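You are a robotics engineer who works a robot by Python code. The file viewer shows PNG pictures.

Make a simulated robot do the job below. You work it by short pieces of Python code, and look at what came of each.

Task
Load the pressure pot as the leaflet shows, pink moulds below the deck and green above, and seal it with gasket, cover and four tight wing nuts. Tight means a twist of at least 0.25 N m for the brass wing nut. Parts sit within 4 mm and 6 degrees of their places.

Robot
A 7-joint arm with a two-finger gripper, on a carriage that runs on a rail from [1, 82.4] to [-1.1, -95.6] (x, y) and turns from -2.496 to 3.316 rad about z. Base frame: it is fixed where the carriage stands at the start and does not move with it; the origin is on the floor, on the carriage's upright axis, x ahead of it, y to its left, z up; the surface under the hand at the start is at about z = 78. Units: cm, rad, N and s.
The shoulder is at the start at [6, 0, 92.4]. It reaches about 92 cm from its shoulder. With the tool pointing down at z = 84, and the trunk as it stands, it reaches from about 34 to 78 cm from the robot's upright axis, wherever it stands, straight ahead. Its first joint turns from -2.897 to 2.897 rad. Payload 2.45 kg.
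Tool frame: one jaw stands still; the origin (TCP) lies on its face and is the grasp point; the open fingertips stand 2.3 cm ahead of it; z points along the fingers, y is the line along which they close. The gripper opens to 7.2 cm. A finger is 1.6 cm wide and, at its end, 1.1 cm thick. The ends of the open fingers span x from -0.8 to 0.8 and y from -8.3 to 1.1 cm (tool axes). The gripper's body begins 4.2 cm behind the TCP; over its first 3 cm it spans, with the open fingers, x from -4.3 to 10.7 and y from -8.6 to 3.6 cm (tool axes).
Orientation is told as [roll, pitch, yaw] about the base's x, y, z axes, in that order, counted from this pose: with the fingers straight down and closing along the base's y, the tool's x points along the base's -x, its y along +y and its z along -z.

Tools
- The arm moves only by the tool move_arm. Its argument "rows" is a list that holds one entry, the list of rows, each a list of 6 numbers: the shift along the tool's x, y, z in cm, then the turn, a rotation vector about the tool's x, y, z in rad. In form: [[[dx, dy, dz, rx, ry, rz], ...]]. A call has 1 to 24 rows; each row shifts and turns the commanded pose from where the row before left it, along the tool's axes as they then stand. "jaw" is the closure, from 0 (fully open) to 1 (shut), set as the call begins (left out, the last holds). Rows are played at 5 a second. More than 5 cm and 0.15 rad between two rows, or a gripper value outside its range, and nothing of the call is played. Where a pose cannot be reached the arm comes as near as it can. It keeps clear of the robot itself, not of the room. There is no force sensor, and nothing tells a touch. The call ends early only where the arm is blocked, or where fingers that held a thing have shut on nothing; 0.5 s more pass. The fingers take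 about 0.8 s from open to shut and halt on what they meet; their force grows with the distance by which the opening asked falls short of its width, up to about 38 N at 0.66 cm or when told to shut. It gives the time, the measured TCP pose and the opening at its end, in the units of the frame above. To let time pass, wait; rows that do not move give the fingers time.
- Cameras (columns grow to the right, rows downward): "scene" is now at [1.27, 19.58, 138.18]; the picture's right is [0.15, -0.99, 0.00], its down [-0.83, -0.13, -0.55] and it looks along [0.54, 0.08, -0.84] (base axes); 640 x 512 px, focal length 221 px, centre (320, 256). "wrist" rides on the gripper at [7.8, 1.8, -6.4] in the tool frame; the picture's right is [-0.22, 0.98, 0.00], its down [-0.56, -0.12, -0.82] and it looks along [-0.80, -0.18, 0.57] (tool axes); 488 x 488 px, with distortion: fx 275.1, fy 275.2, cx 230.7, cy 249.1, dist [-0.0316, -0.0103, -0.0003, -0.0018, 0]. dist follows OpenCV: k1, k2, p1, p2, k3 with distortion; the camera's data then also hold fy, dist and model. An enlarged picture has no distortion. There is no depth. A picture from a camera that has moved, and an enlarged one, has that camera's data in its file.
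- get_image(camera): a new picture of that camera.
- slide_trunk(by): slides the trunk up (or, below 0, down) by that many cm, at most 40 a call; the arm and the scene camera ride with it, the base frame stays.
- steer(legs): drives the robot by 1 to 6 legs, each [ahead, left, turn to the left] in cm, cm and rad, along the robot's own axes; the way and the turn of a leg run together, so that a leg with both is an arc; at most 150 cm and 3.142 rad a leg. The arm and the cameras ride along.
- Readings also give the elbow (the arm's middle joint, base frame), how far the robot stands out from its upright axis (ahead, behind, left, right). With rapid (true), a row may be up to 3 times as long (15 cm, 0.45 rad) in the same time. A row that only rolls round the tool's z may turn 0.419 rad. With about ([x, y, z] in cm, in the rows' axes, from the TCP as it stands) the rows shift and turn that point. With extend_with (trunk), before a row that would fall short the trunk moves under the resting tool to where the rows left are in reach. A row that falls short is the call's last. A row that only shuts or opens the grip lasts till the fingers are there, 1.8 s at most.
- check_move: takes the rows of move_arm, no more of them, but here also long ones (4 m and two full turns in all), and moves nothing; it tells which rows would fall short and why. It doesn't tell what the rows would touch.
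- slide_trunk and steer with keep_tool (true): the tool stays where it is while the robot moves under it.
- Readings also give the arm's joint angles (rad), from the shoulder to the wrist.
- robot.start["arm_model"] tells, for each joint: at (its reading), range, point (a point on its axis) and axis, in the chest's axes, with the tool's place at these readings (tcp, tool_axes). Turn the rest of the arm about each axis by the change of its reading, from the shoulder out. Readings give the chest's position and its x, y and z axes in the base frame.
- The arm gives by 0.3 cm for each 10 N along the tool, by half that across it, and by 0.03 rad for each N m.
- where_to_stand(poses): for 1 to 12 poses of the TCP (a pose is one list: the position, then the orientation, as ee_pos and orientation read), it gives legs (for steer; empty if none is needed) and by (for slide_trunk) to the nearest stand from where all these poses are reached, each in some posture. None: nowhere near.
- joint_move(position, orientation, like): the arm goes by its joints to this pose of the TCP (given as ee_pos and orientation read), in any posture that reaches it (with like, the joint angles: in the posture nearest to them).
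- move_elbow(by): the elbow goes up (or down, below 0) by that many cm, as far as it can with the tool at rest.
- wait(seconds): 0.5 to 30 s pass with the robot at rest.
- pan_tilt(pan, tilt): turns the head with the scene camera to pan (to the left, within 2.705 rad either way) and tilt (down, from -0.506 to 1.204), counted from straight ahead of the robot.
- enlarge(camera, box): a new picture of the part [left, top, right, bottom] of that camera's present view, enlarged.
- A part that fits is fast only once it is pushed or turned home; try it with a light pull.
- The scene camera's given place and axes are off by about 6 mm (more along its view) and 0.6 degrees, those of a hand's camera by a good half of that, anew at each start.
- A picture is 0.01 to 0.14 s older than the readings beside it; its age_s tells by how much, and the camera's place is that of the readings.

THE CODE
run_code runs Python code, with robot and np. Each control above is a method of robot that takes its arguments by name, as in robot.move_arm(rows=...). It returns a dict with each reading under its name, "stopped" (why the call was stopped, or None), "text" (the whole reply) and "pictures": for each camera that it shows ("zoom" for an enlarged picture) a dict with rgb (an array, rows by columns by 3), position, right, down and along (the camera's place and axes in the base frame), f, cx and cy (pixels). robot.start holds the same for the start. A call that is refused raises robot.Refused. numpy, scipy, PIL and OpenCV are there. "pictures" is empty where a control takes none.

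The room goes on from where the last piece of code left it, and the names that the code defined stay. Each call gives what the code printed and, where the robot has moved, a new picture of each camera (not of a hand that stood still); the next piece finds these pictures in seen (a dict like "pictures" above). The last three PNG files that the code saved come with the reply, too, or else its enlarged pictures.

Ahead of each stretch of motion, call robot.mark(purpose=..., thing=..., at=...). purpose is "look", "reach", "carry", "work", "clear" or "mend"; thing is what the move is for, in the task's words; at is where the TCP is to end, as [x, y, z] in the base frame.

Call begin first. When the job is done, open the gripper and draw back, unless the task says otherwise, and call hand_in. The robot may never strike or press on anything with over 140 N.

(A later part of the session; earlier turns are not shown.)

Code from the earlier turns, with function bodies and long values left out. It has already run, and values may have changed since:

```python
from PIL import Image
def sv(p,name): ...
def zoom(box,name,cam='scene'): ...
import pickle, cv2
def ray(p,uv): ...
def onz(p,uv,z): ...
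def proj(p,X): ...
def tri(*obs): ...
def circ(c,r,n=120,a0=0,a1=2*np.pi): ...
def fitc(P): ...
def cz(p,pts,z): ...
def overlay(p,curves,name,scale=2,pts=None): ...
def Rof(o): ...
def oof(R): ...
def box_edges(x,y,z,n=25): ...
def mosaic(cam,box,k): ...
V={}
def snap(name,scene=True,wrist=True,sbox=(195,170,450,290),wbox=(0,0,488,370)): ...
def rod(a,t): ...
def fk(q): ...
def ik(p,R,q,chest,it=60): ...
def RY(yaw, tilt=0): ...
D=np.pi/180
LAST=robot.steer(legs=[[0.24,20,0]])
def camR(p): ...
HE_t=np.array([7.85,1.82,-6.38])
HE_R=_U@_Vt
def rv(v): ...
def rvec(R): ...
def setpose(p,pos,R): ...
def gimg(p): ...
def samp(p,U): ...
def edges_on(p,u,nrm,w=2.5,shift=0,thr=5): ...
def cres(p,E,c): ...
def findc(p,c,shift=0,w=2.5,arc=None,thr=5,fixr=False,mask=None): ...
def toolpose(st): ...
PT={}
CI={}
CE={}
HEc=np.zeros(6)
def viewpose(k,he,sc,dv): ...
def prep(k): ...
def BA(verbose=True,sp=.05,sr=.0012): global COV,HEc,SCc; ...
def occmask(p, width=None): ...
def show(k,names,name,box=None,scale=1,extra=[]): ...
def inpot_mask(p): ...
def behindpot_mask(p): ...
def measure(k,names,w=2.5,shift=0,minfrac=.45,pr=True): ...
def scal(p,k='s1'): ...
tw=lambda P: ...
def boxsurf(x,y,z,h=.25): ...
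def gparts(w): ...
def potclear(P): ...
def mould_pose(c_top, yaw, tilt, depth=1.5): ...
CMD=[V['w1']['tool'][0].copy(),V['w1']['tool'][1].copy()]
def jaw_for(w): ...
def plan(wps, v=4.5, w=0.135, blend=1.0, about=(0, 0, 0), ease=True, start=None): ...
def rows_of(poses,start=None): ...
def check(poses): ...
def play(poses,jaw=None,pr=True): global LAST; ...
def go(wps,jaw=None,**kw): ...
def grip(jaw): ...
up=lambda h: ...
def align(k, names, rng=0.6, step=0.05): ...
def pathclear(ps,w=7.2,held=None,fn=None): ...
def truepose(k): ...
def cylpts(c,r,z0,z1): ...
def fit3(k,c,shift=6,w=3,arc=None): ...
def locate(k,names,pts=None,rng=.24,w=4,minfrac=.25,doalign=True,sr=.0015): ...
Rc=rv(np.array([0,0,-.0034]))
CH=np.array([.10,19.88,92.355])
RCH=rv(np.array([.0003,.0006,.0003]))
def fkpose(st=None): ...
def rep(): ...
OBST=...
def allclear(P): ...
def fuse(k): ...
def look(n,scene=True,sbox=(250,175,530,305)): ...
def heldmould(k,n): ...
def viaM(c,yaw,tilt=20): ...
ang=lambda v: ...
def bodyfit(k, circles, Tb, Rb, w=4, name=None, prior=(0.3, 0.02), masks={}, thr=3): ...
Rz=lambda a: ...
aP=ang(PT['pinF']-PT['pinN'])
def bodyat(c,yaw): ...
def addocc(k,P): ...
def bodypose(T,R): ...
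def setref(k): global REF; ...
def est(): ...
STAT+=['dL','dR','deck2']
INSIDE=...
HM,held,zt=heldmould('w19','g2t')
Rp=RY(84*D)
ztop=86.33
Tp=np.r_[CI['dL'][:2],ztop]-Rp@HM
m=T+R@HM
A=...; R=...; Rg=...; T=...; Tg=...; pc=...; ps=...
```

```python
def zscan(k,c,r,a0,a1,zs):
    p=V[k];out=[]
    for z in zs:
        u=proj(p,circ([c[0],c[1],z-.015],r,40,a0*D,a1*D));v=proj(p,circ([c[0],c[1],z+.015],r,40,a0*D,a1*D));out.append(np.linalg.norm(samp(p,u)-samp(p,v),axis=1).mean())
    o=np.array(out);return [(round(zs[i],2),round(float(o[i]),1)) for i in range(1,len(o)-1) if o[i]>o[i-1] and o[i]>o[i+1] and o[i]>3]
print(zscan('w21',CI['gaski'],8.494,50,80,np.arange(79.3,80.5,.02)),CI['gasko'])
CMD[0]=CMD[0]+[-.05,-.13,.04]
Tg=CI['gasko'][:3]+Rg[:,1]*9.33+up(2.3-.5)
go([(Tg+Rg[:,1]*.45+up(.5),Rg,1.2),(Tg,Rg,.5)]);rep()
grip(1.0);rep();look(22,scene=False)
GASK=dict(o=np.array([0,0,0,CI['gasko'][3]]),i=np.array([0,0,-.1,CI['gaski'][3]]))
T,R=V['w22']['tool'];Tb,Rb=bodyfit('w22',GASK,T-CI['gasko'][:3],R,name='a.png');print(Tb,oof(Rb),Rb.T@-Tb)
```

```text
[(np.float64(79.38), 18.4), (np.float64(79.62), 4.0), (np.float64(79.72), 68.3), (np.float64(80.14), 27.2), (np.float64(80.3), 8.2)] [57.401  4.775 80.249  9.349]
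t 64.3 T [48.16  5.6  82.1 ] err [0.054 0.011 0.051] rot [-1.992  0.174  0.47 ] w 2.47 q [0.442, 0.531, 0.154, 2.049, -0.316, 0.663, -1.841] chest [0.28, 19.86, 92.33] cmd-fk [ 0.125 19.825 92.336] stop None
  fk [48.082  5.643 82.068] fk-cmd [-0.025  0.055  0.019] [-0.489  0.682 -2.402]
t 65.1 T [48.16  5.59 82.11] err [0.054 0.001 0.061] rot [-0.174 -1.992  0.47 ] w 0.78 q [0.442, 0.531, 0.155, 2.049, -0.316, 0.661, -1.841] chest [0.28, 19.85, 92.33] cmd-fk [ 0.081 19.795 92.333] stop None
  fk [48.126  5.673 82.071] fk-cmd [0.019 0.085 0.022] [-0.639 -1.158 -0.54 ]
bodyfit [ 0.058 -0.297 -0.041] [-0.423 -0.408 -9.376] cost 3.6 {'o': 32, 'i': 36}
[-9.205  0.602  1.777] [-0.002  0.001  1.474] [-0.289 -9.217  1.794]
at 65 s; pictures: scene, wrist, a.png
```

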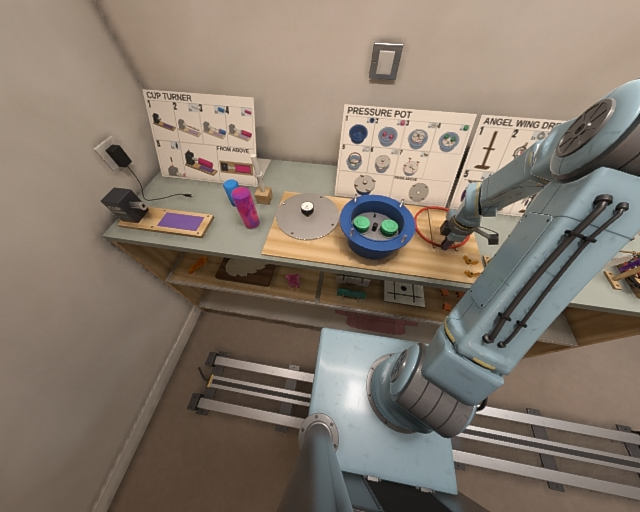

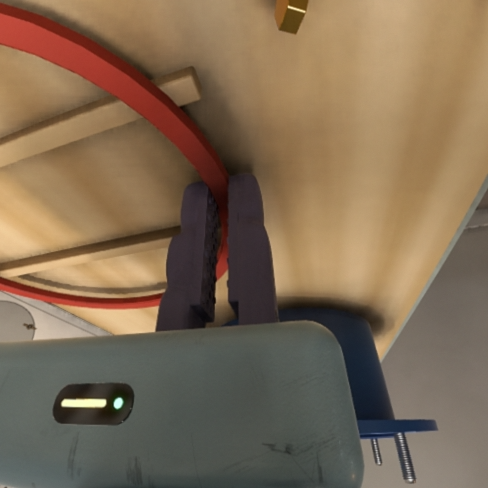

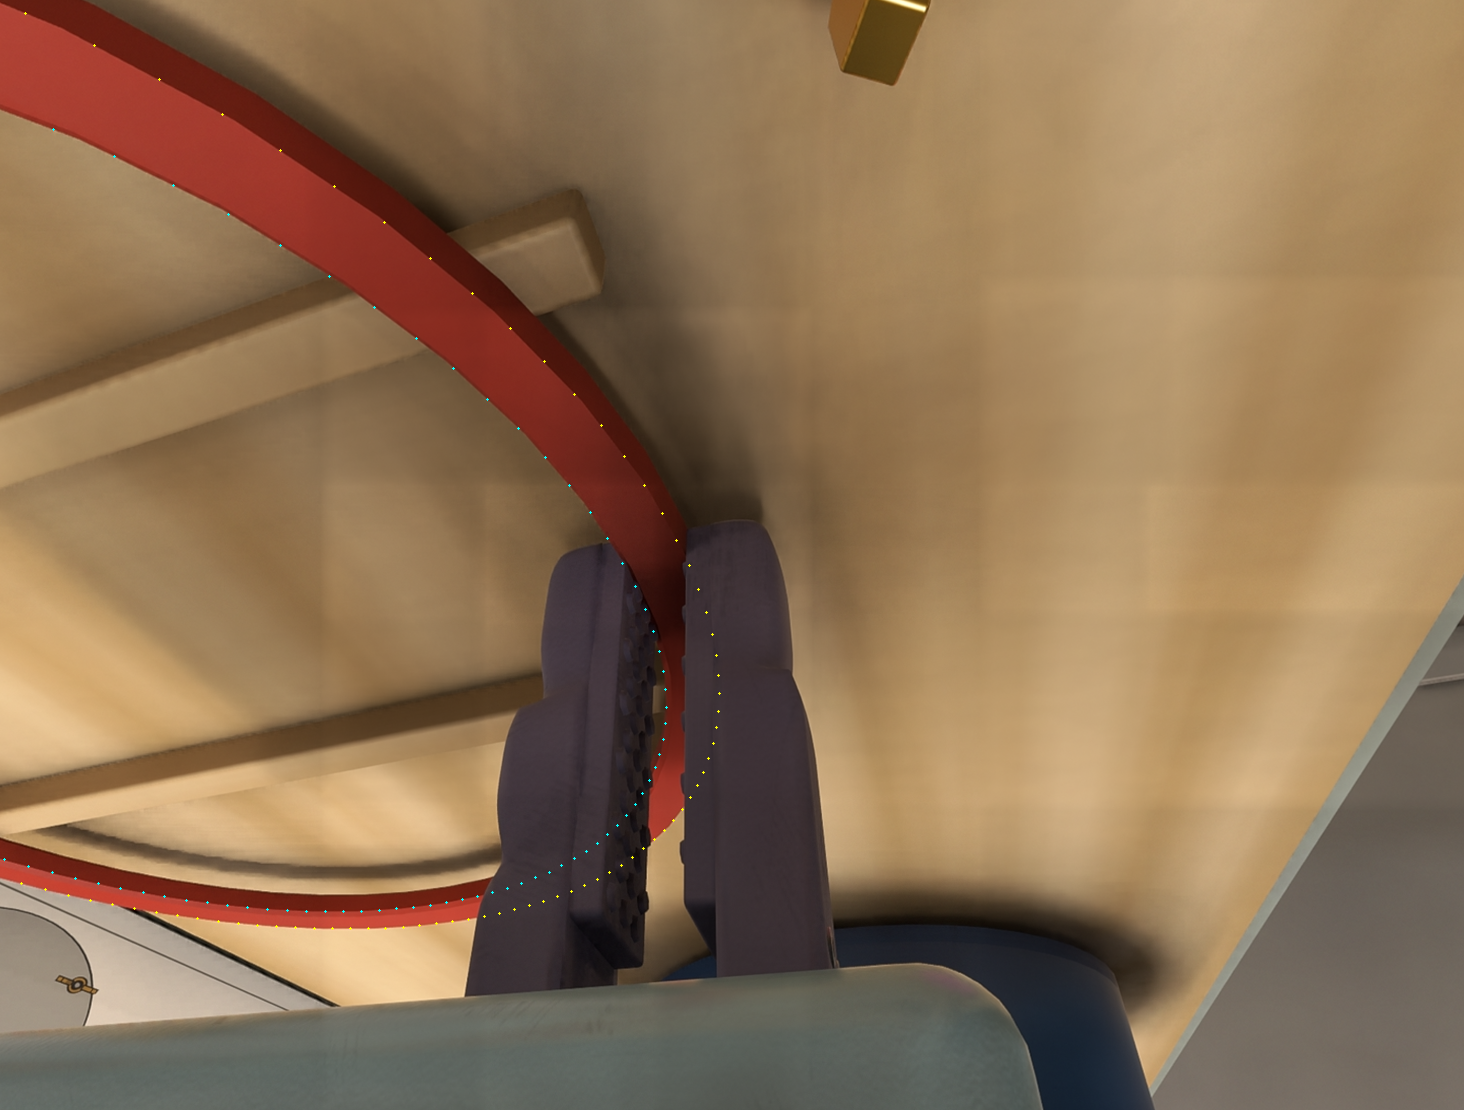

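```python
PC=CI['flange'][:2].copy()
held=(np.vstack([circ([0,0,z],r,200) for z in(0,-.6) for r in(8.5,9.35)])-Tb)@Rb
ps=plan([(CMD[0]+up(1.5),CMD[1],1.5),(CMD[0]+up(13.4),CMD[1],4),(*bodyat(np.r_[PC,93.8],0),4),(*bodyat(np.r_[PC,90.3],0),1.2)],blend=1.3)
pc=pathclear(ps,.8,held,allclear);print(len(ps),pc,check(ps))
robot.mark(purpose='carry',thing='gasket',at=bodyat(np.r_[PC,89.1],0)[0].round(1).tolist())
if min(pc.values())>.1:
    play(ps);rep();look(23)
    for n in('gasko','gaski'):STAT.remove(n)
    Tb0,Rb0=Tb.copy(),Rb.copy();Tb,Rb=bodyfit('w23',GASK,Tb,Rb,name='a.png');T,R=V['w23']['tool'];c,r=bodypose(T,R);print(c,r/D)
    show('s23',['flange','lipin'],'b.png',(500,60,1020,480),2,extra=[(circ([0,0,0],9.35)-Tb)@Rb@R.T+T])
```

```text
15 {'fing': 1.23, 'body': 6.89, 'cam': 2.48, 'conn': 6.06, 'wrist': 7.78, 'held': 0.4} every row is in reach
t 68.4 T [39.83 29.46 92.17] err [ 0.265 -0.038  0.093] rot [-1.545  4.03   0.602] w 0.78 q [0.066, 0.178, 0.398, 2.239, -0.332, 0.866, -1.304] chest [0.28, 19.85, 92.33] cmd-fk [-0.045 19.617 92.26 ] stop None
  fk [39.71  29.76  92.171] fk-cmd [0.145 0.263 0.095] [-1.44   4.268  3.089]
bodyfit [ 0.007 -0.008 -0.002] [ 0.978 -0.77  -0.319] cost 2.4 {'o': 32, 'i': 36}
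[48.934 29.129 90.337] [-0.133  0.285  0.149]
at 68 s; pictures: scene, wrist, a.png, b.png
```

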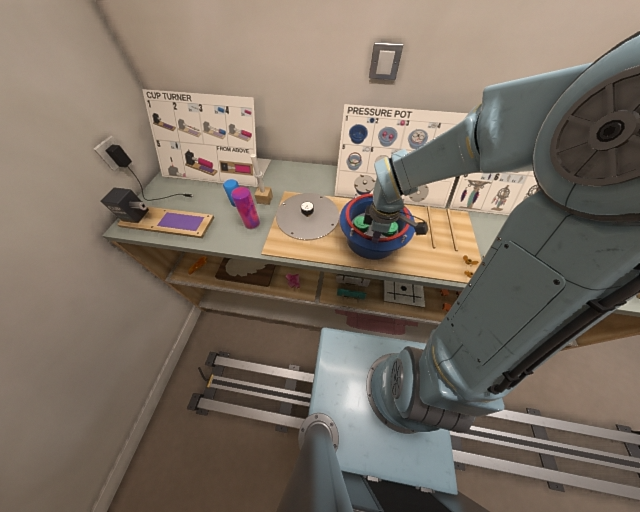

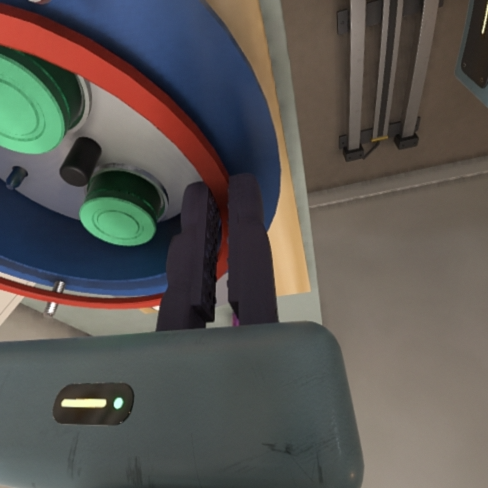

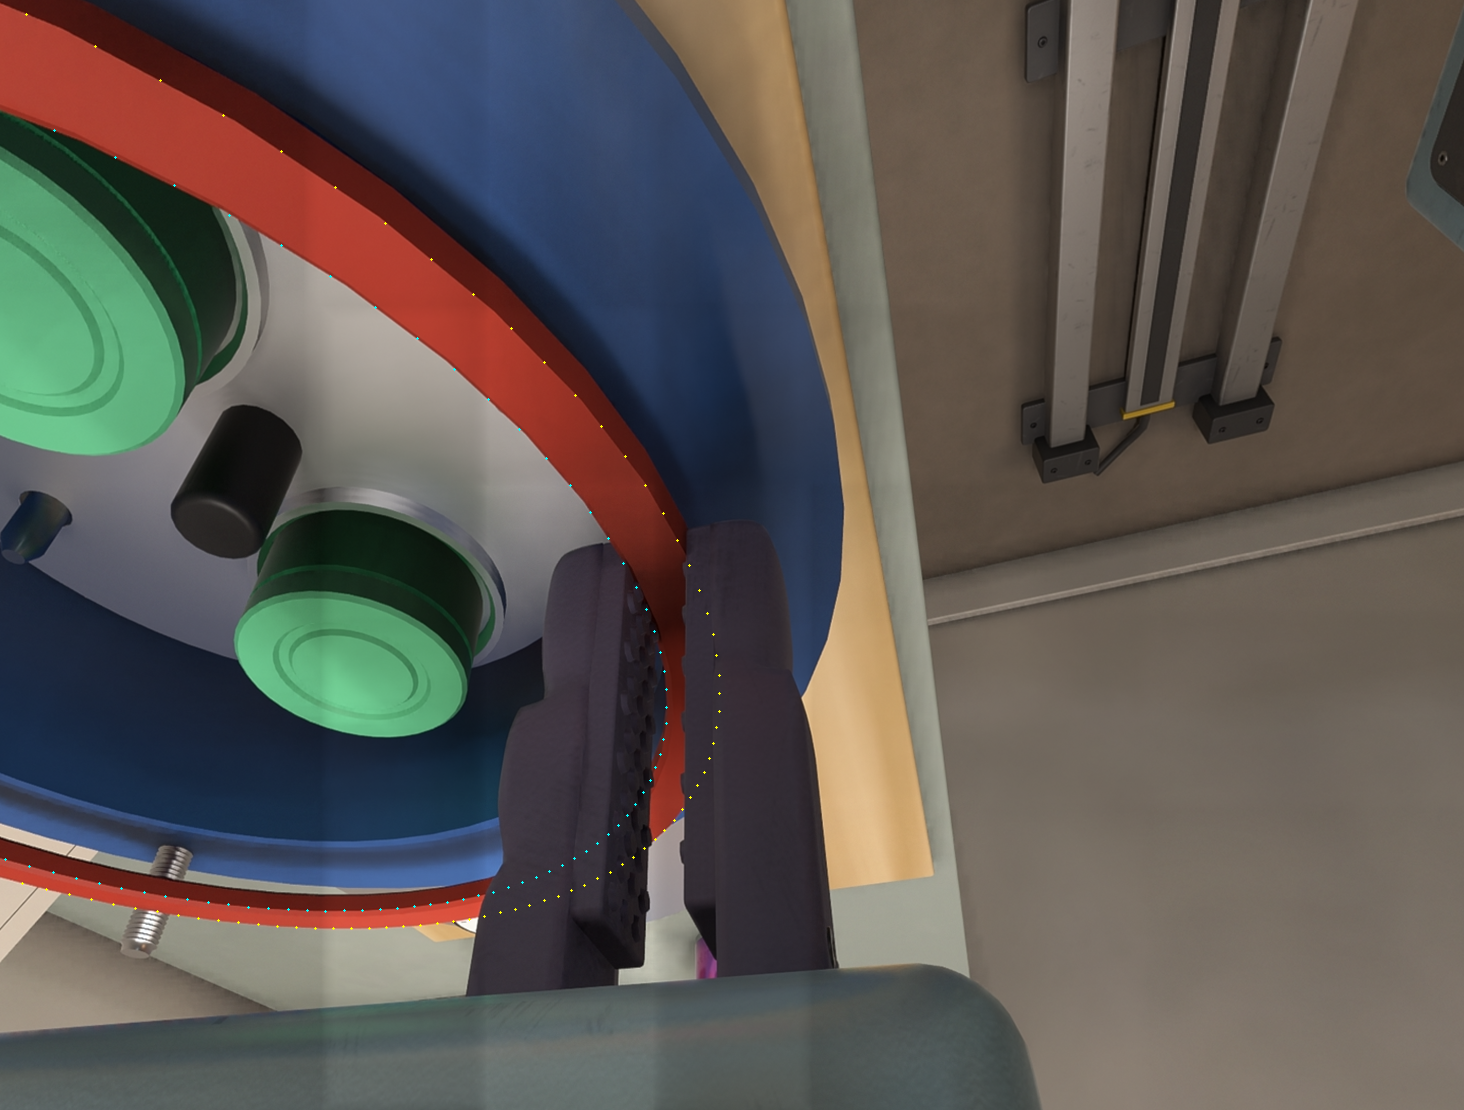

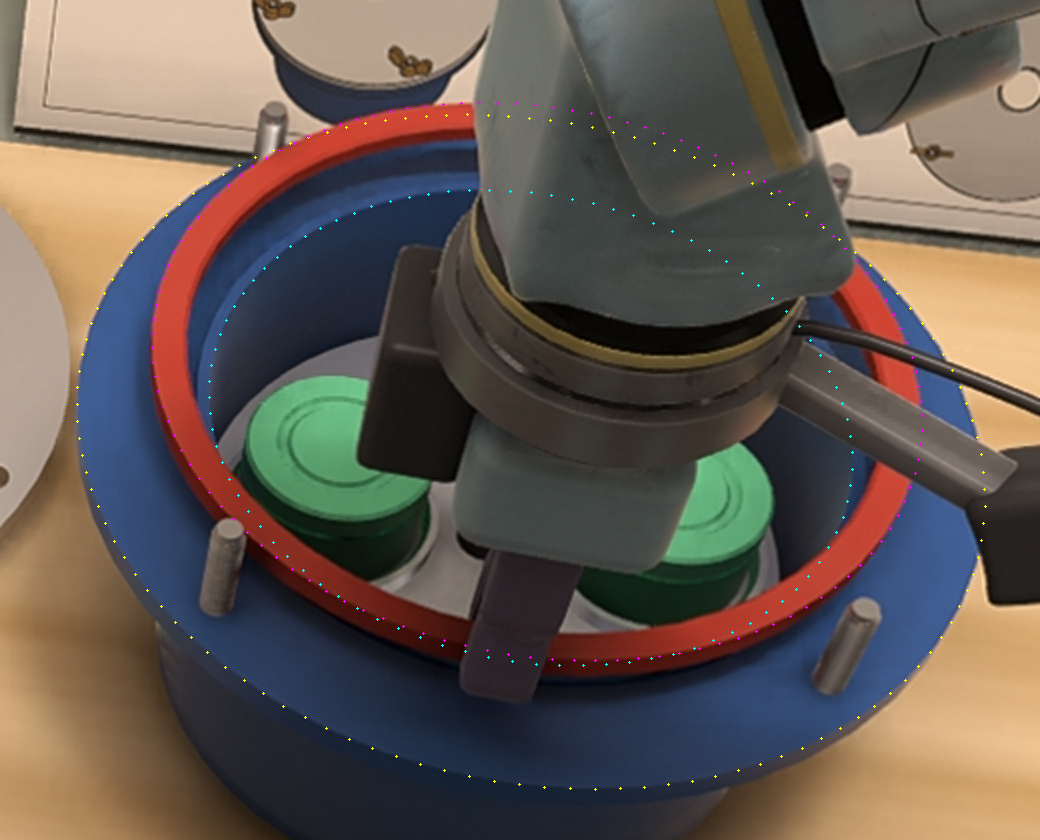

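```python
def fkpose(st=None):
    st=st or LAST;x,Rf,_,_=fk(st['joint angles']);return Rc@x+CH+(np.array(st['chest position'])-[.277,19.85,92.38]),RCH@Rc@Rf
fuse('w23');prep('w23')
p=V['w23'];g=p['rgb'].astype(int);red=(g[...,0]>1.6*g[...,1])&(g[...,0]>1.6*g[...,2]);occ0=p['occ'].copy();p['occ']=occ0|(cv2.dilate(red.astype(np.uint8),np.ones((13,13)))>0)
T,R=locate('w23',['flange','lipin','deck2'],dict(pinF=(13,556)),w=3,rng=.16);setref('w23');c,r=bodypose(T,R);print('gasket',c,r/D,PC,fit3('s23',np.r_[c,9.35],2,2))
print('m4',fit3('w23',CI['m4']),fit3('s21',CI['m4'],2,2),'m3',fit3('w23',CI['m3']),fit3('s21',CI['m3'],2,2))
d=np.r_[PC-c[:2],0];A=CMD[0].copy()
go([(A+d+up(-.5),CMD[1],.5),(A+d+up(89.4-c[2]),CMD[1],.4)]);rep();c,r=bodypose(*est());print('gasket',c,r/D)
```

```text
w23 align [ 0.02  0.02 -0.02] 5.81
w23 flange:0.81 lipin:1.00 deck2:0.43
{'pinF': array([-0.045,  0.857])}
w23 dv [ 0.026  0.022 -0.009] [0.401 0.776 0.234] cost 4.0 true [39.771 29.726 92.115] true-cmd [0.206 0.228 0.038] [-0.937  4.976  2.515]
gasket [48.961 29.154 90.288] [-0.11   0.329  0.163] [48.77  28.895] (array([49.   , 29.148, 90.288,  9.34 ]), np.float64(0.71), np.float64(0.71))
m4 (array([49.001, 33.22 , 86.36 ,  2.505]), np.float64(0.81), np.float64(0.81)) (array([49.02 , 33.207, 86.36 ,  2.496]), np.float64(0.84), np.float64(0.84)) m3 (array([48.872, 24.642, 86.36 ,  2.499]), np.float64(0.97), np.float64(0.47)) (array([48.886, 24.65 , 86.36 ,  2.496]), np.float64(0.84), np.float64(0.84))
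t 69.4 T [39.7  29.26 91.35] err [0.326 0.022 0.162] rot [-1.545  4.03   0.602] w 0.78 q [0.07, 0.187, 0.393, 2.264, -0.328, 0.827, -1.292] chest [0.28, 19.85, 92.33] cmd-fk [ 0.06  19.776 92.283] stop None
  fk [39.417 29.343 91.21 ] fk-cmd [0.043 0.104 0.022] [-1.066  4.808  0.512]
gasket [48.663 28.714 89.372] [-0.088  0.36   0.015]
at 69 s; pictures: scene, wrist
```

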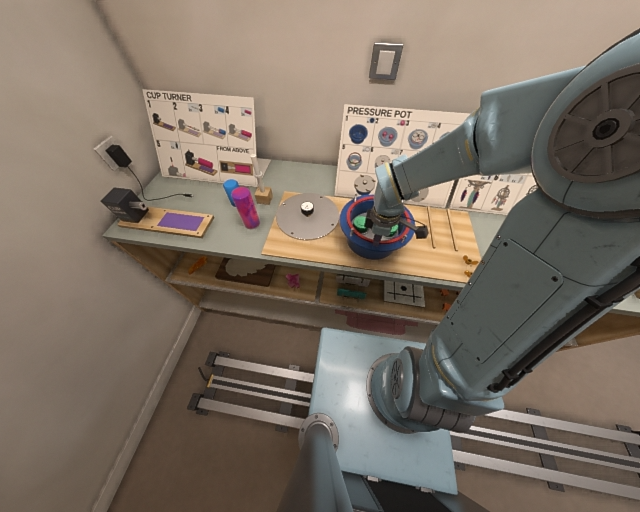

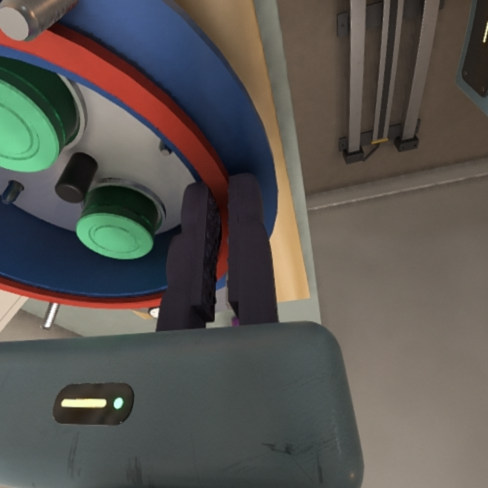

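```python
def redocc(k):
    p=V[k];g=p['rgb'].astype(int);red=(g[...,0]>1.6*g[...,1])&(g[...,0]>1.6*g[...,2]);p['occ']=p['occ']|(cv2.dilate(red.astype(np.uint8),np.ones((9,9)))>0)
look(24);redocc('w24')
T,R=locate('w24',['flange','lipin','deck2'],w=3,rng=.16);setref('w24');c,r=bodypose(T,R);print('gasket',c,r/D,PC,fit3('s24',np.r_[c,9.35],2,2))
show('w24',['flange','lipin','deck2'],'a.png',extra=[circ(PT[n],.17,12) for n in('pinF','pinN')]+[circ(PT[n],.3,12) for n in('sNR','sFL')]);show('s24',['flange'],'b.png',(500,60,1020,480),2)
```

```text
w24 align [0. 0. 0.] 5.39
w24 flange:0.67 lipin:1.00 deck2:0.47
w24 dv [ 0.005 -0.001  0.011] [-0.628  1.208  0.006] cost 5.1 true [39.47  29.343 91.247] true-cmd [0.096 0.105 0.059] [-2.371  5.653  1.232]
gasket [48.658 28.757 89.415] [-0.192  0.368  0.089] [48.77  28.895] (array([48.679, 28.767, 89.415,  9.34 ]), np.float64(0.7), np.float64(0.7))
at 69 s; pictures: a.png, b.png
```

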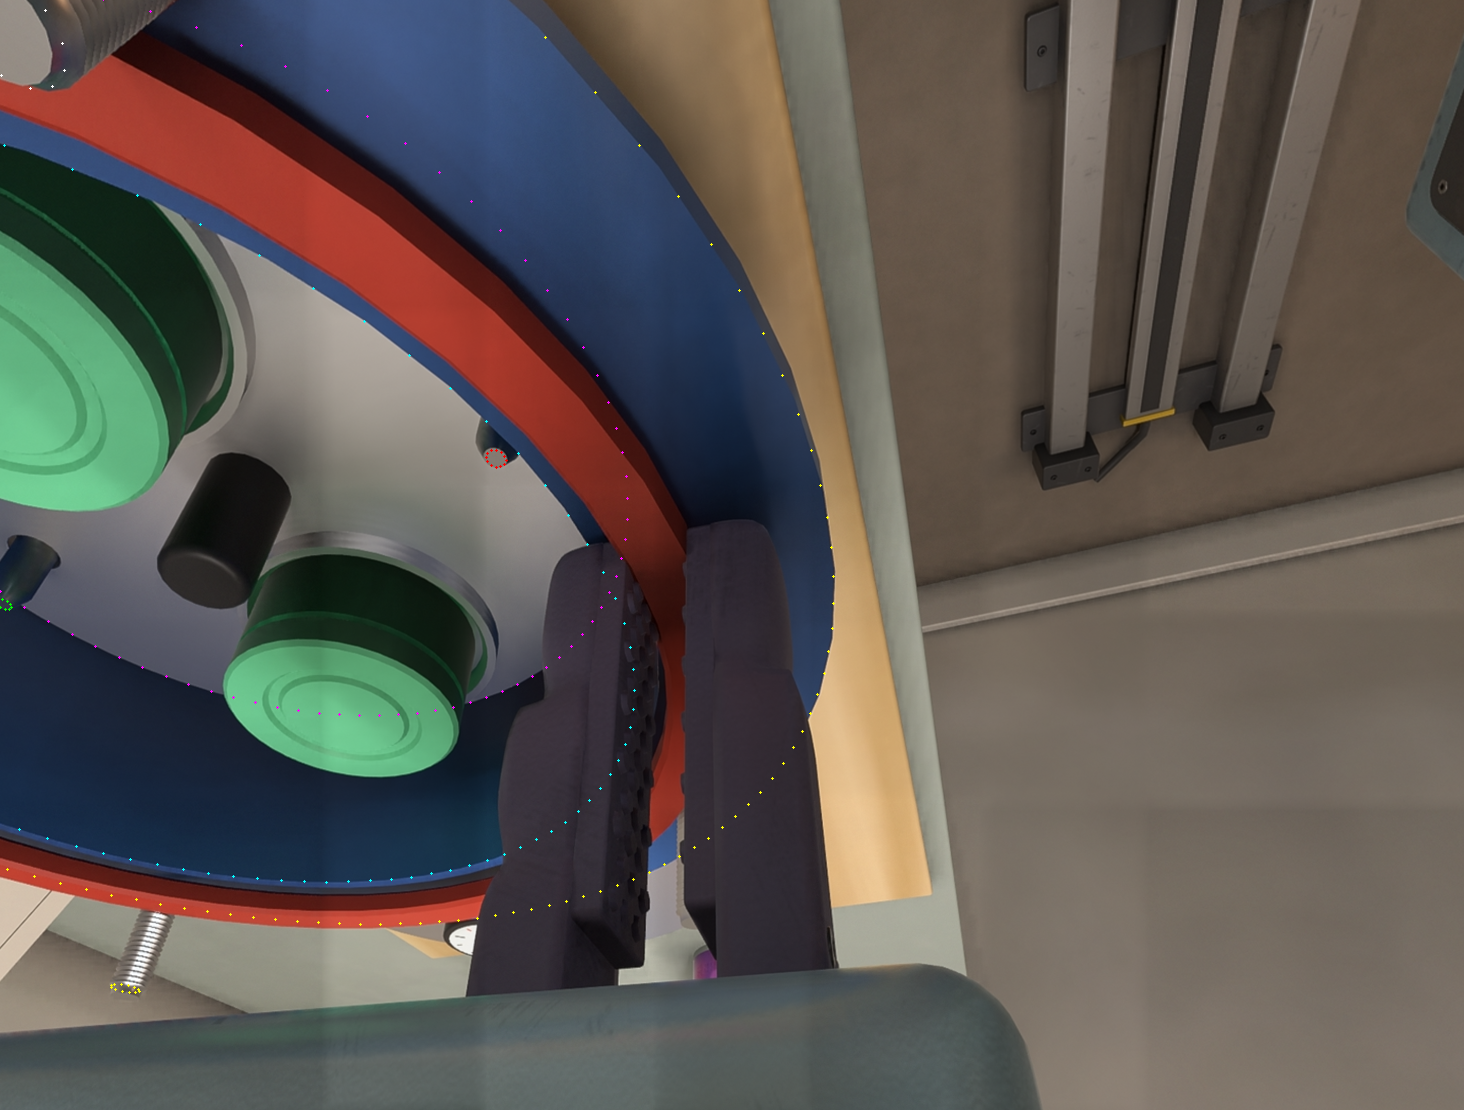

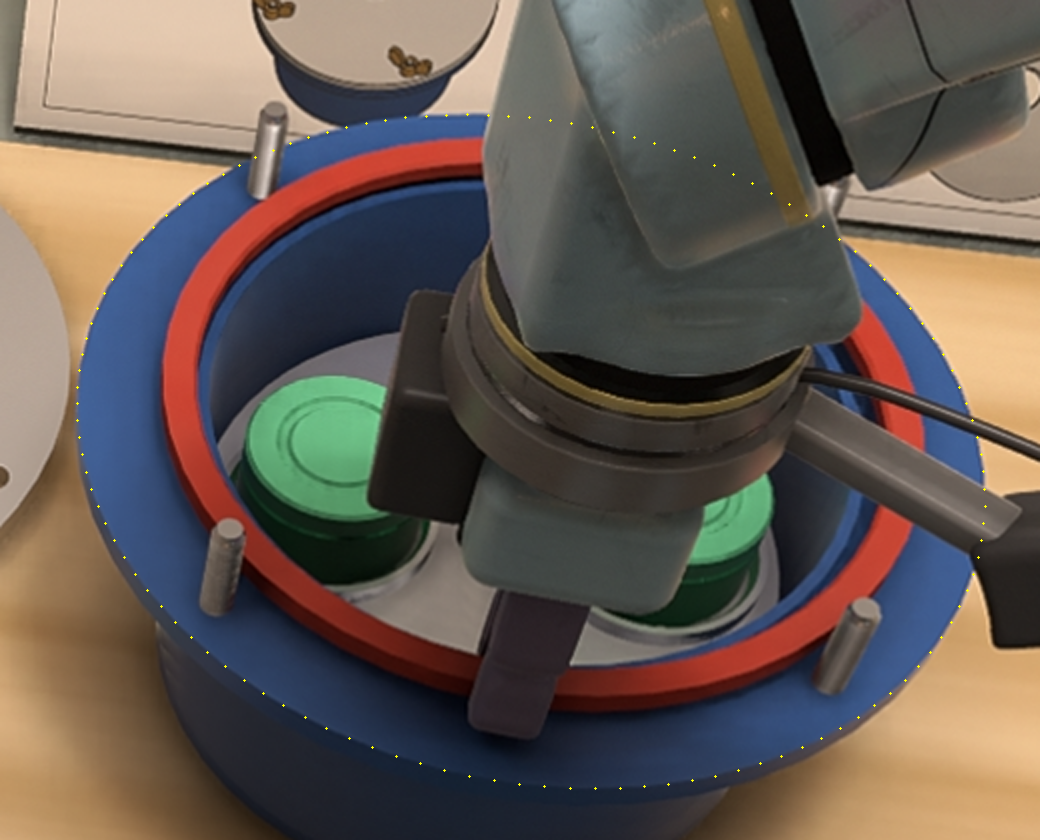

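```python
go([(CMD[0]+[.08,.14,-.23],CMD[1],.3)]);rep();c,r=bodypose(*est());print('gasket',c,r/D)
look(25,scene=False);redocc('w25')
T,R=locate('w25',['flange','lipin','deck2'],w=3,rng=.16);c,r=bodypose(T,R);print('gasket',c,r/D,PC)
if np.linalg.norm(c[:2]-PC)<.13:
    robot.mark(purpose='clear',thing='gasket',at=[39,29.5,96])
    grip(jaw_for(2.2));rep();look(26);CI['gk']=np.r_[PC,88.96,9.35]
    print(fit3('s26',CI['gk'],2,2),fit3('w26',CI['gk']))
    show('w26',['flange','lipin','gk'],'a.png');show('s26',['flange','gk'],'b.png',(500,60,1020,480),2)
```

```text
t 70.2 T [39.63 29.51 91.02] err [0.176 0.132 0.062] rot [-1.737  2.039  0.607] w 0.78 q [0.061, 0.195, 0.393, 2.262, -0.333, 0.819, -1.276] chest [0.27, 19.85, 92.34] cmd-fk [ 0.011 19.623 92.267] stop None
  fk [39.536 29.635 91.007] fk-cmd [0.082 0.257 0.048] [-1.576  2.785  1.192]
gasket [48.78  29.055 89.23 ] [-0.221  0.252  0.128]
w25 align [0. 0. 0.] 5.88
w25 flange:0.76 lipin:1.00 deck2:0.45
w25 dv [-0.01  -0.023  0.026] [-0.198  1.121 -0.063] cost 6.1 true [39.564 29.591 91.018] true-cmd [0.11  0.212 0.059] [-2.438  3.927  1.225]
gasket [48.755 29.005 89.202] [-0.196  0.269  0.089] [48.77  28.895]
t 70.8 T [39.57 29.6  90.94] err [ 0.116  0.222 -0.018] rot [-1.737  2.039  0.607] w 2.15 q [0.061, 0.197, 0.393, 2.264, -0.333, 0.815, -1.274] chest [0.19, 19.88, 92.41] cmd-fk [ 0.03  19.633 92.379] stop None
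  fk [39.437 29.656 90.964] fk-cmd [-0.017  0.277  0.006] [-1.389  3.279  1.352]
(array([48.841, 29.009, 88.96 ,  9.353]), np.float64(0.78), np.float64(0.78)) (array([48.921, 29.058, 88.96 ,  9.505]), np.float64(0.57), np.float64(0.17))
at 71 s; pictures: scene, wrist, a.png, b.png
```

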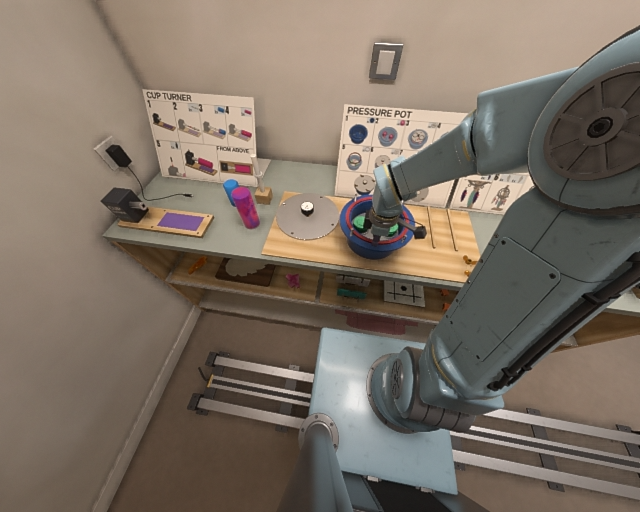

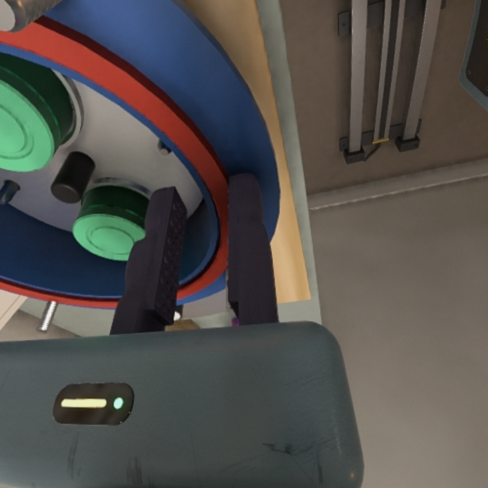

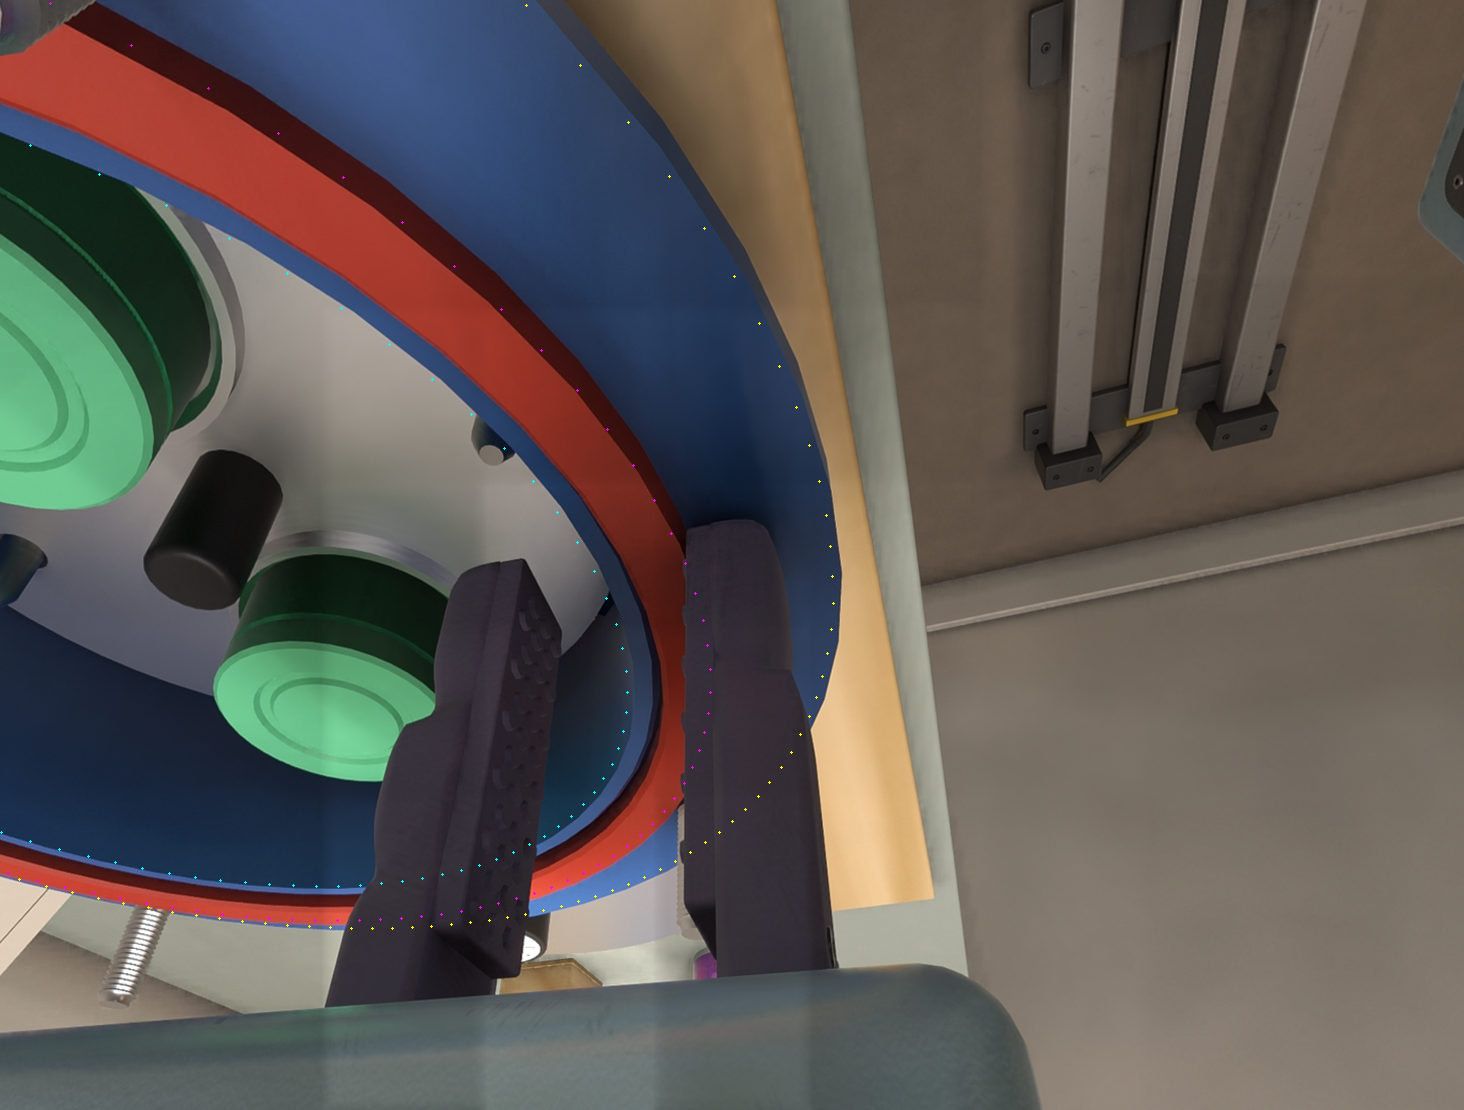

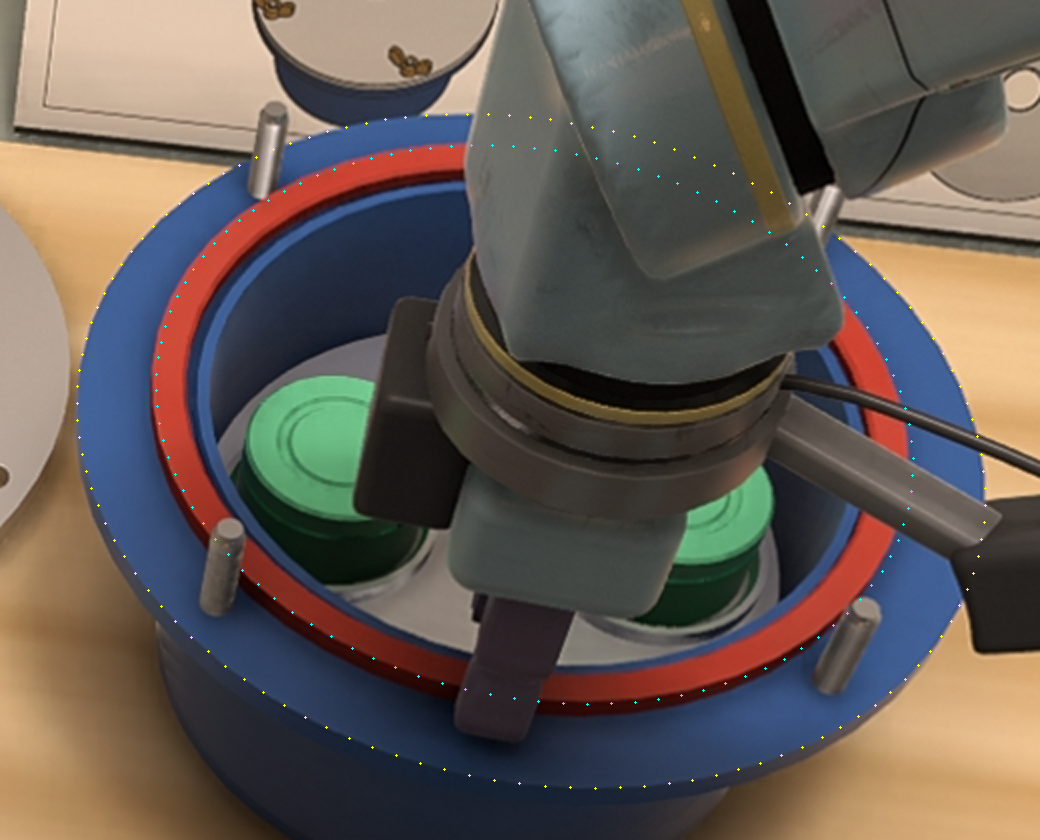

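```python
def fkpose(st=None):
    x,Rf,_,_=fk((st or LAST)['joint angles']);return Rc@x+CH,RCH@Rc@Rf
CH=np.array([.13,19.89,92.35])
fuse('w26');prep('w26');o=V['w26']['occ'].copy();redocc('w26')
T,R=locate('w26',['flange','lipin','deck2'],dict(pinN=(492,454)),w=3,rng=.16);V['w26']['occ']=o
Tb,Rb=bodyfit('w26',GASK,T-[48.83,29.0,88.96],R);c,r=bodypose(T,R);print('gasket',c,r/D,'flange',CI['flange'],CI['lipin'])
for n in('sFL','sFR','sNL','sNR'):print(n,PT[n],np.hypot(*(PT[n][:2]-PC)),ang(PT[n][:2]-PC)/D)
for i in(1,2,3,4):v=CI['ch%d'%i][:2]-CI['cover'][:2];print(i,np.hypot(*v),ang(v)/D,CI['ch%d'%i][3])
# crops of studs from close wrist views
def crop(k,X,h=60,s=240):
    u=proj(V[k],X);M=np.array([[s/(2*h),0,-(u[0]-h)*s/(2*h)],[0,s/(2*h),-(u[1]-h)*s/(2*h)]]);return cv2.warpAffine(V[k]['rgb'],M,(s,s),flags=cv2.INTER_CUBIC)
rows=[]
for n in('sFL','sFR','sNL','sNR'):
    L=[]
    for k in V:
        if k[0]=='w' and any(kk==k for kk,_ in CE):
            p=V[k];d=(PT[n]-p['position'])@p['along'];u=proj(p,PT[n])
            if d>2 and 10<u[0]<1454 and 10<u[1]<1100 and not p['occ'][int(u[1]),int(u[0])]:L.append((k,d))
    print(n,[(k,round(d,1)) for k,d in L]);ims=[crop(k,PT[n],825*.8/d) for k,d in L][:6];rows.append(np.hstack(ims+[np.zeros((240,240,3),np.uint8)]*(6-len(ims))))
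Image.fromarray(np.vstack(rows)).save('a.png')
```

```text
w26 align [ 0.04  0.02 -0.06] 5.99
w26 flange:0.79 lipin:0.94 deck2:0.64
{'pinN': array([-0.405,  1.789])}
w26 dv [ 0.032 -0.019 -0.02 ] [-0.28   1.394 -0.345] cost 9.3 true [39.579 29.608 90.905] true-cmd [ 0.125  0.23  -0.053] [-2.11   3.473  1.204]
bodyfit [-0.01   0.003 -0.028] [ 0.708 -2.177  0.094] cost 2.2 {'o': 32, 'i': 45}
gasket [48.836 28.995 88.968] [-0.041  0.125 -0.005] flange [48.77  28.895 88.349 11.289] [48.771 28.895 88.657  7.984]
sFL [56.182 36.047 90.935] 10.300162636027393 43.976554483802154
sFR [55.84  21.631 91.073] 10.136638849830346 -45.777152850749
sNL [41.597 36.171 91.116] 10.217101769285954 134.59155131514416
sNR [41.491 21.799 91.105] 10.165521028959137 -135.7278605918361
1 10.197232540336566 69.40532474682396 0.5062186032912441
2 10.195529858128067 -20.590435259356145 0.4831597672959561
3 10.197600002069494 159.31152494542715 0.49764152406089907
4 10.177850050842427 -110.64488306334856 0.4972383698734129
sFL [('w23', np.float64(20.2)), ('w24', np.float64(20.1)), ('w25', np.float64(19.7))]
sFR [('w1', np.float64(34.3))]
sNL [('w12', np.float64(16.0)), ('w13', np.float64(13.9)), ('w20', np.float64(9.9))]
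sNR [('w1', np.float64(22.8)), ('w17', np.float64(5.7)), ('w17b', np.float64(5.0))]
at 71 s; pictures: a.png
```

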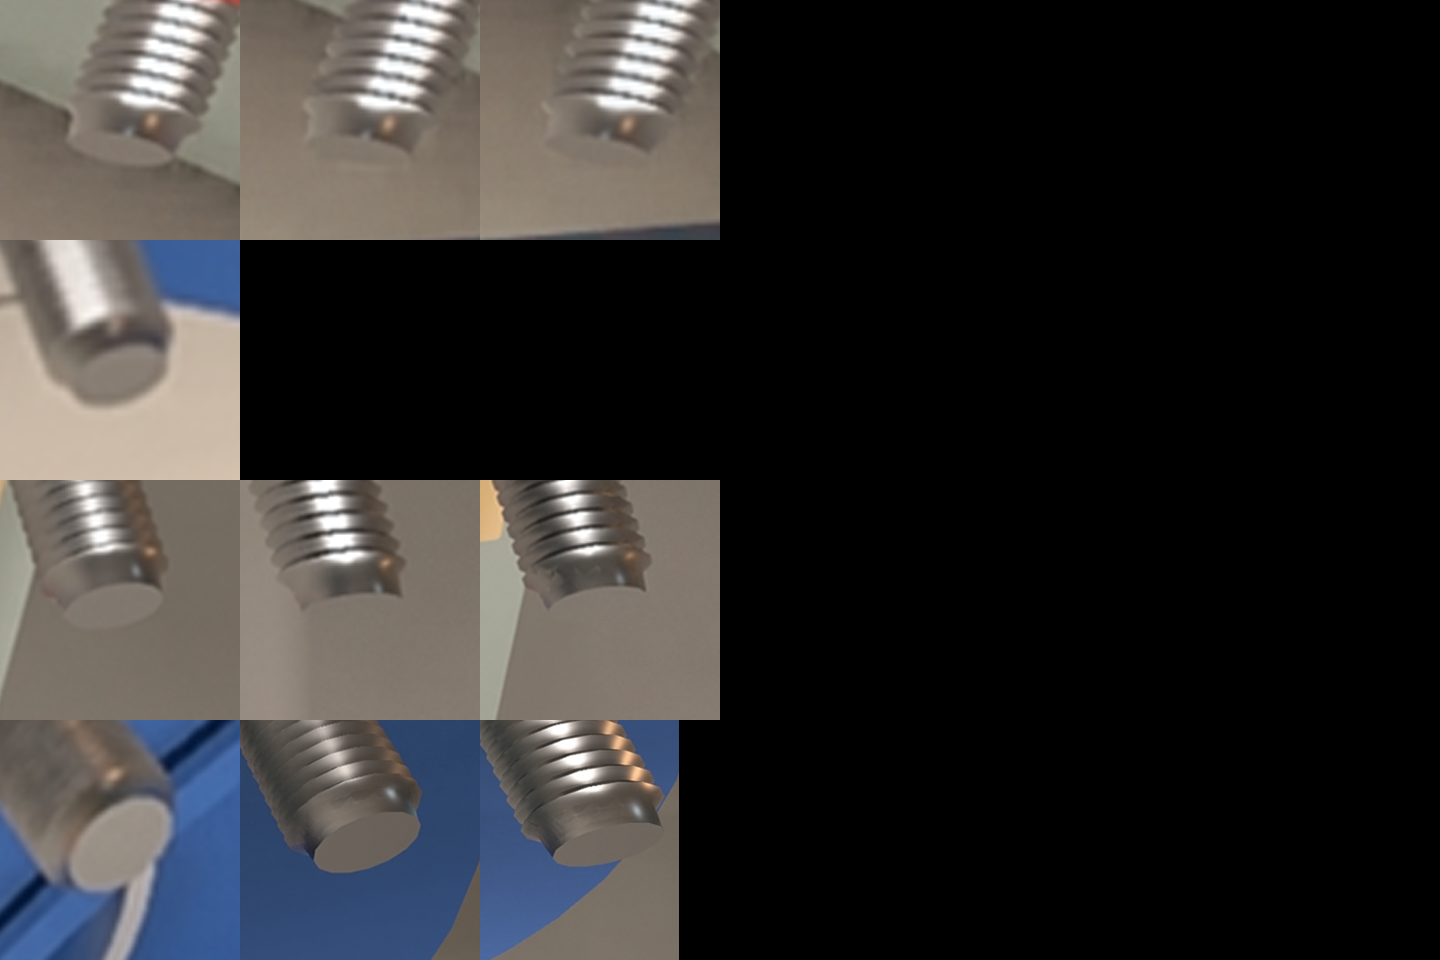

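```python
CI['gk'][:3]=c
aC=np.mean([((ang(CI['ch%d'%i][:2]-CI['cover'][:2])/D-45)%90) for i in(1,2,3,4)])*D;print(aC/D)
HOLES=np.array([[10.2*np.cos(a),10.2*np.sin(a),0] for a in np.array([45,135,225,315])*D]);SN=['FL','NL','NR','FR']
ST={n:np.r_[PC,91.15]+Rz(aP)@h for n,h in zip(SN,HOLES)};print(ST)
print('gauge',zscan('w15',CI['dial'],2.25,150,190,np.arange(80.5,84.2,.02)),CI['dial'],CI['cover'])
def fakeview(T,R,w):
    p=dict(rgb=V['w26']['rgb'],f=825.3,cx=691.6,cy=746.8,tool=(T,R),st=dict(width=w));setpose(p,T+R@(HE_t+HEc[:3]),R@rv(HEc[3:])@HE_R);occmask(p);return p
def vis(p,X):
    u=proj(p,X);return bool((X-p['position'])@p['along']>2 and 30<u[0]<1434 and 30<u[1]<1080 and not p['occ'][int(u[1])-15:int(u[1])+15,int(u[0])-25:int(u[0])+25].any())
for y in range(40,135,5):
    R=RY(y*D);T=CI['cover'][:3]+up(4.1)+R[:,1]*2.2;p=fakeview(T,R,4.4);print(y,[vis(p,CI['cover'][:3]+Rz(aC)@h) for h in HOLES])
```

```text
24.3703828423866
{'FL': array([56.064, 36.025, 91.15 ]), 'NL': array([41.64 , 36.189, 91.15 ]), 'NR': array([41.476, 21.765, 91.15 ]), 'FR': array([55.9  , 21.601, 91.15 ])}
gauge [(np.float64(81.42), 45.6), (np.float64(83.58), 13.4), (np.float64(83.8), 78.3), (np.float64(84.12), 22.4)] [56.131 52.02  83.685  2.018] [56.132 52.015 79.62  11.392]
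40 [True, False, False, False]
45 [False, False, False, False]
50 [False, True, False, False]
55 [False, True, False, True]
60 [False, True, False, True]
65 [False, True, False, True]
70 [False, True, False, False]
75 [False, True, False, False]
80 [True, True, False, False]
85 [True, True, False, False]
90 [True, True, False, False]
95 [True, True, False, False]
100 [True, True, False, False]
105 [True, True, False, False]
110 [False, True, False, False]
115 [False, True, False, False]
120 [False, True, False, False]
125 [False, True, False, False]
130 [False, True, False, False]
at 71 s; pictures: none, as the robot has not moved
```

```python
OBST.pop('gauge')
Rg=RY(60*D);Tg=CI['cover'][:3]+up(4.05)+Rg[:,1]*2.2
A=CMD[0]+CMD[1][:,1]*.4
ps=plan([(A+up(.4),CMD[1],.8),(A+up(4.5),CMD[1],3.5),(np.r_[Tg[:2]+[-2,-3],95.5],RY(62*D)),(Tg+Rg[:,1]*.7+up(6),Rg),(Tg+Rg[:,1]*.7+up(4),Rg,2)],blend=1.3)
save=list(CMD);CMD[:]=ps[1];pc=pathclear(ps[2:],6.2,fn=allclear);CMD[:]=save;print(len(ps),pc,check(ps))
if min(pc.values())>.6:
    robot.mark(purpose='reach',thing='cover',at=Tg.round(1).tolist())
    play(ps,jaw=jaw_for(6.1));rep();look(27);STAT+=['gk']
    T,R=locate('w27',['cover','ch1','ch2','ch3','ch4','dial'],w=3,rng=.16)
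    show('w27',STAT,'a.png');show('s27',STAT,'b.png',(60,60,1020,520),1.5)
```

```text
12 {'fing': 2.17, 'body': 8.17, 'cam': 7.41, 'conn': 7.66, 'wrist': 10.05} every row is in reach
t 73.7 T [53.86 53.63 87.7 ] err [0.239 0.165 0.03 ] rot [ 0.866 -0.5   -0.198] w 6.04 q [-0.426, 0.726, 0.323, 1.457, -0.574, 1.169, -0.56] chest [0.18, 19.88, 92.42] cmd-fk [ 0.069 19.706 92.288] stop None
  fk [53.682 53.648 87.732] fk-cmd [0.061 0.184 0.062] [ 1.964 -2.484  1.038]
w27 align [-0.06  0.06 -0.04] 7.1
w27 cover:0.78 ch2:0.86 ch3:0.71 dial:1.00
w27 dv [-0.06   0.066 -0.04 ] [-0.58   0.521  1.767] cost 61.0 true [53.633 53.702 87.667] true-cmd [ 0.012  0.237 -0.003] [ 1.114 -0.402  2.972]
at 74 s; pictures: scene, wrist, a.png, b.png
```

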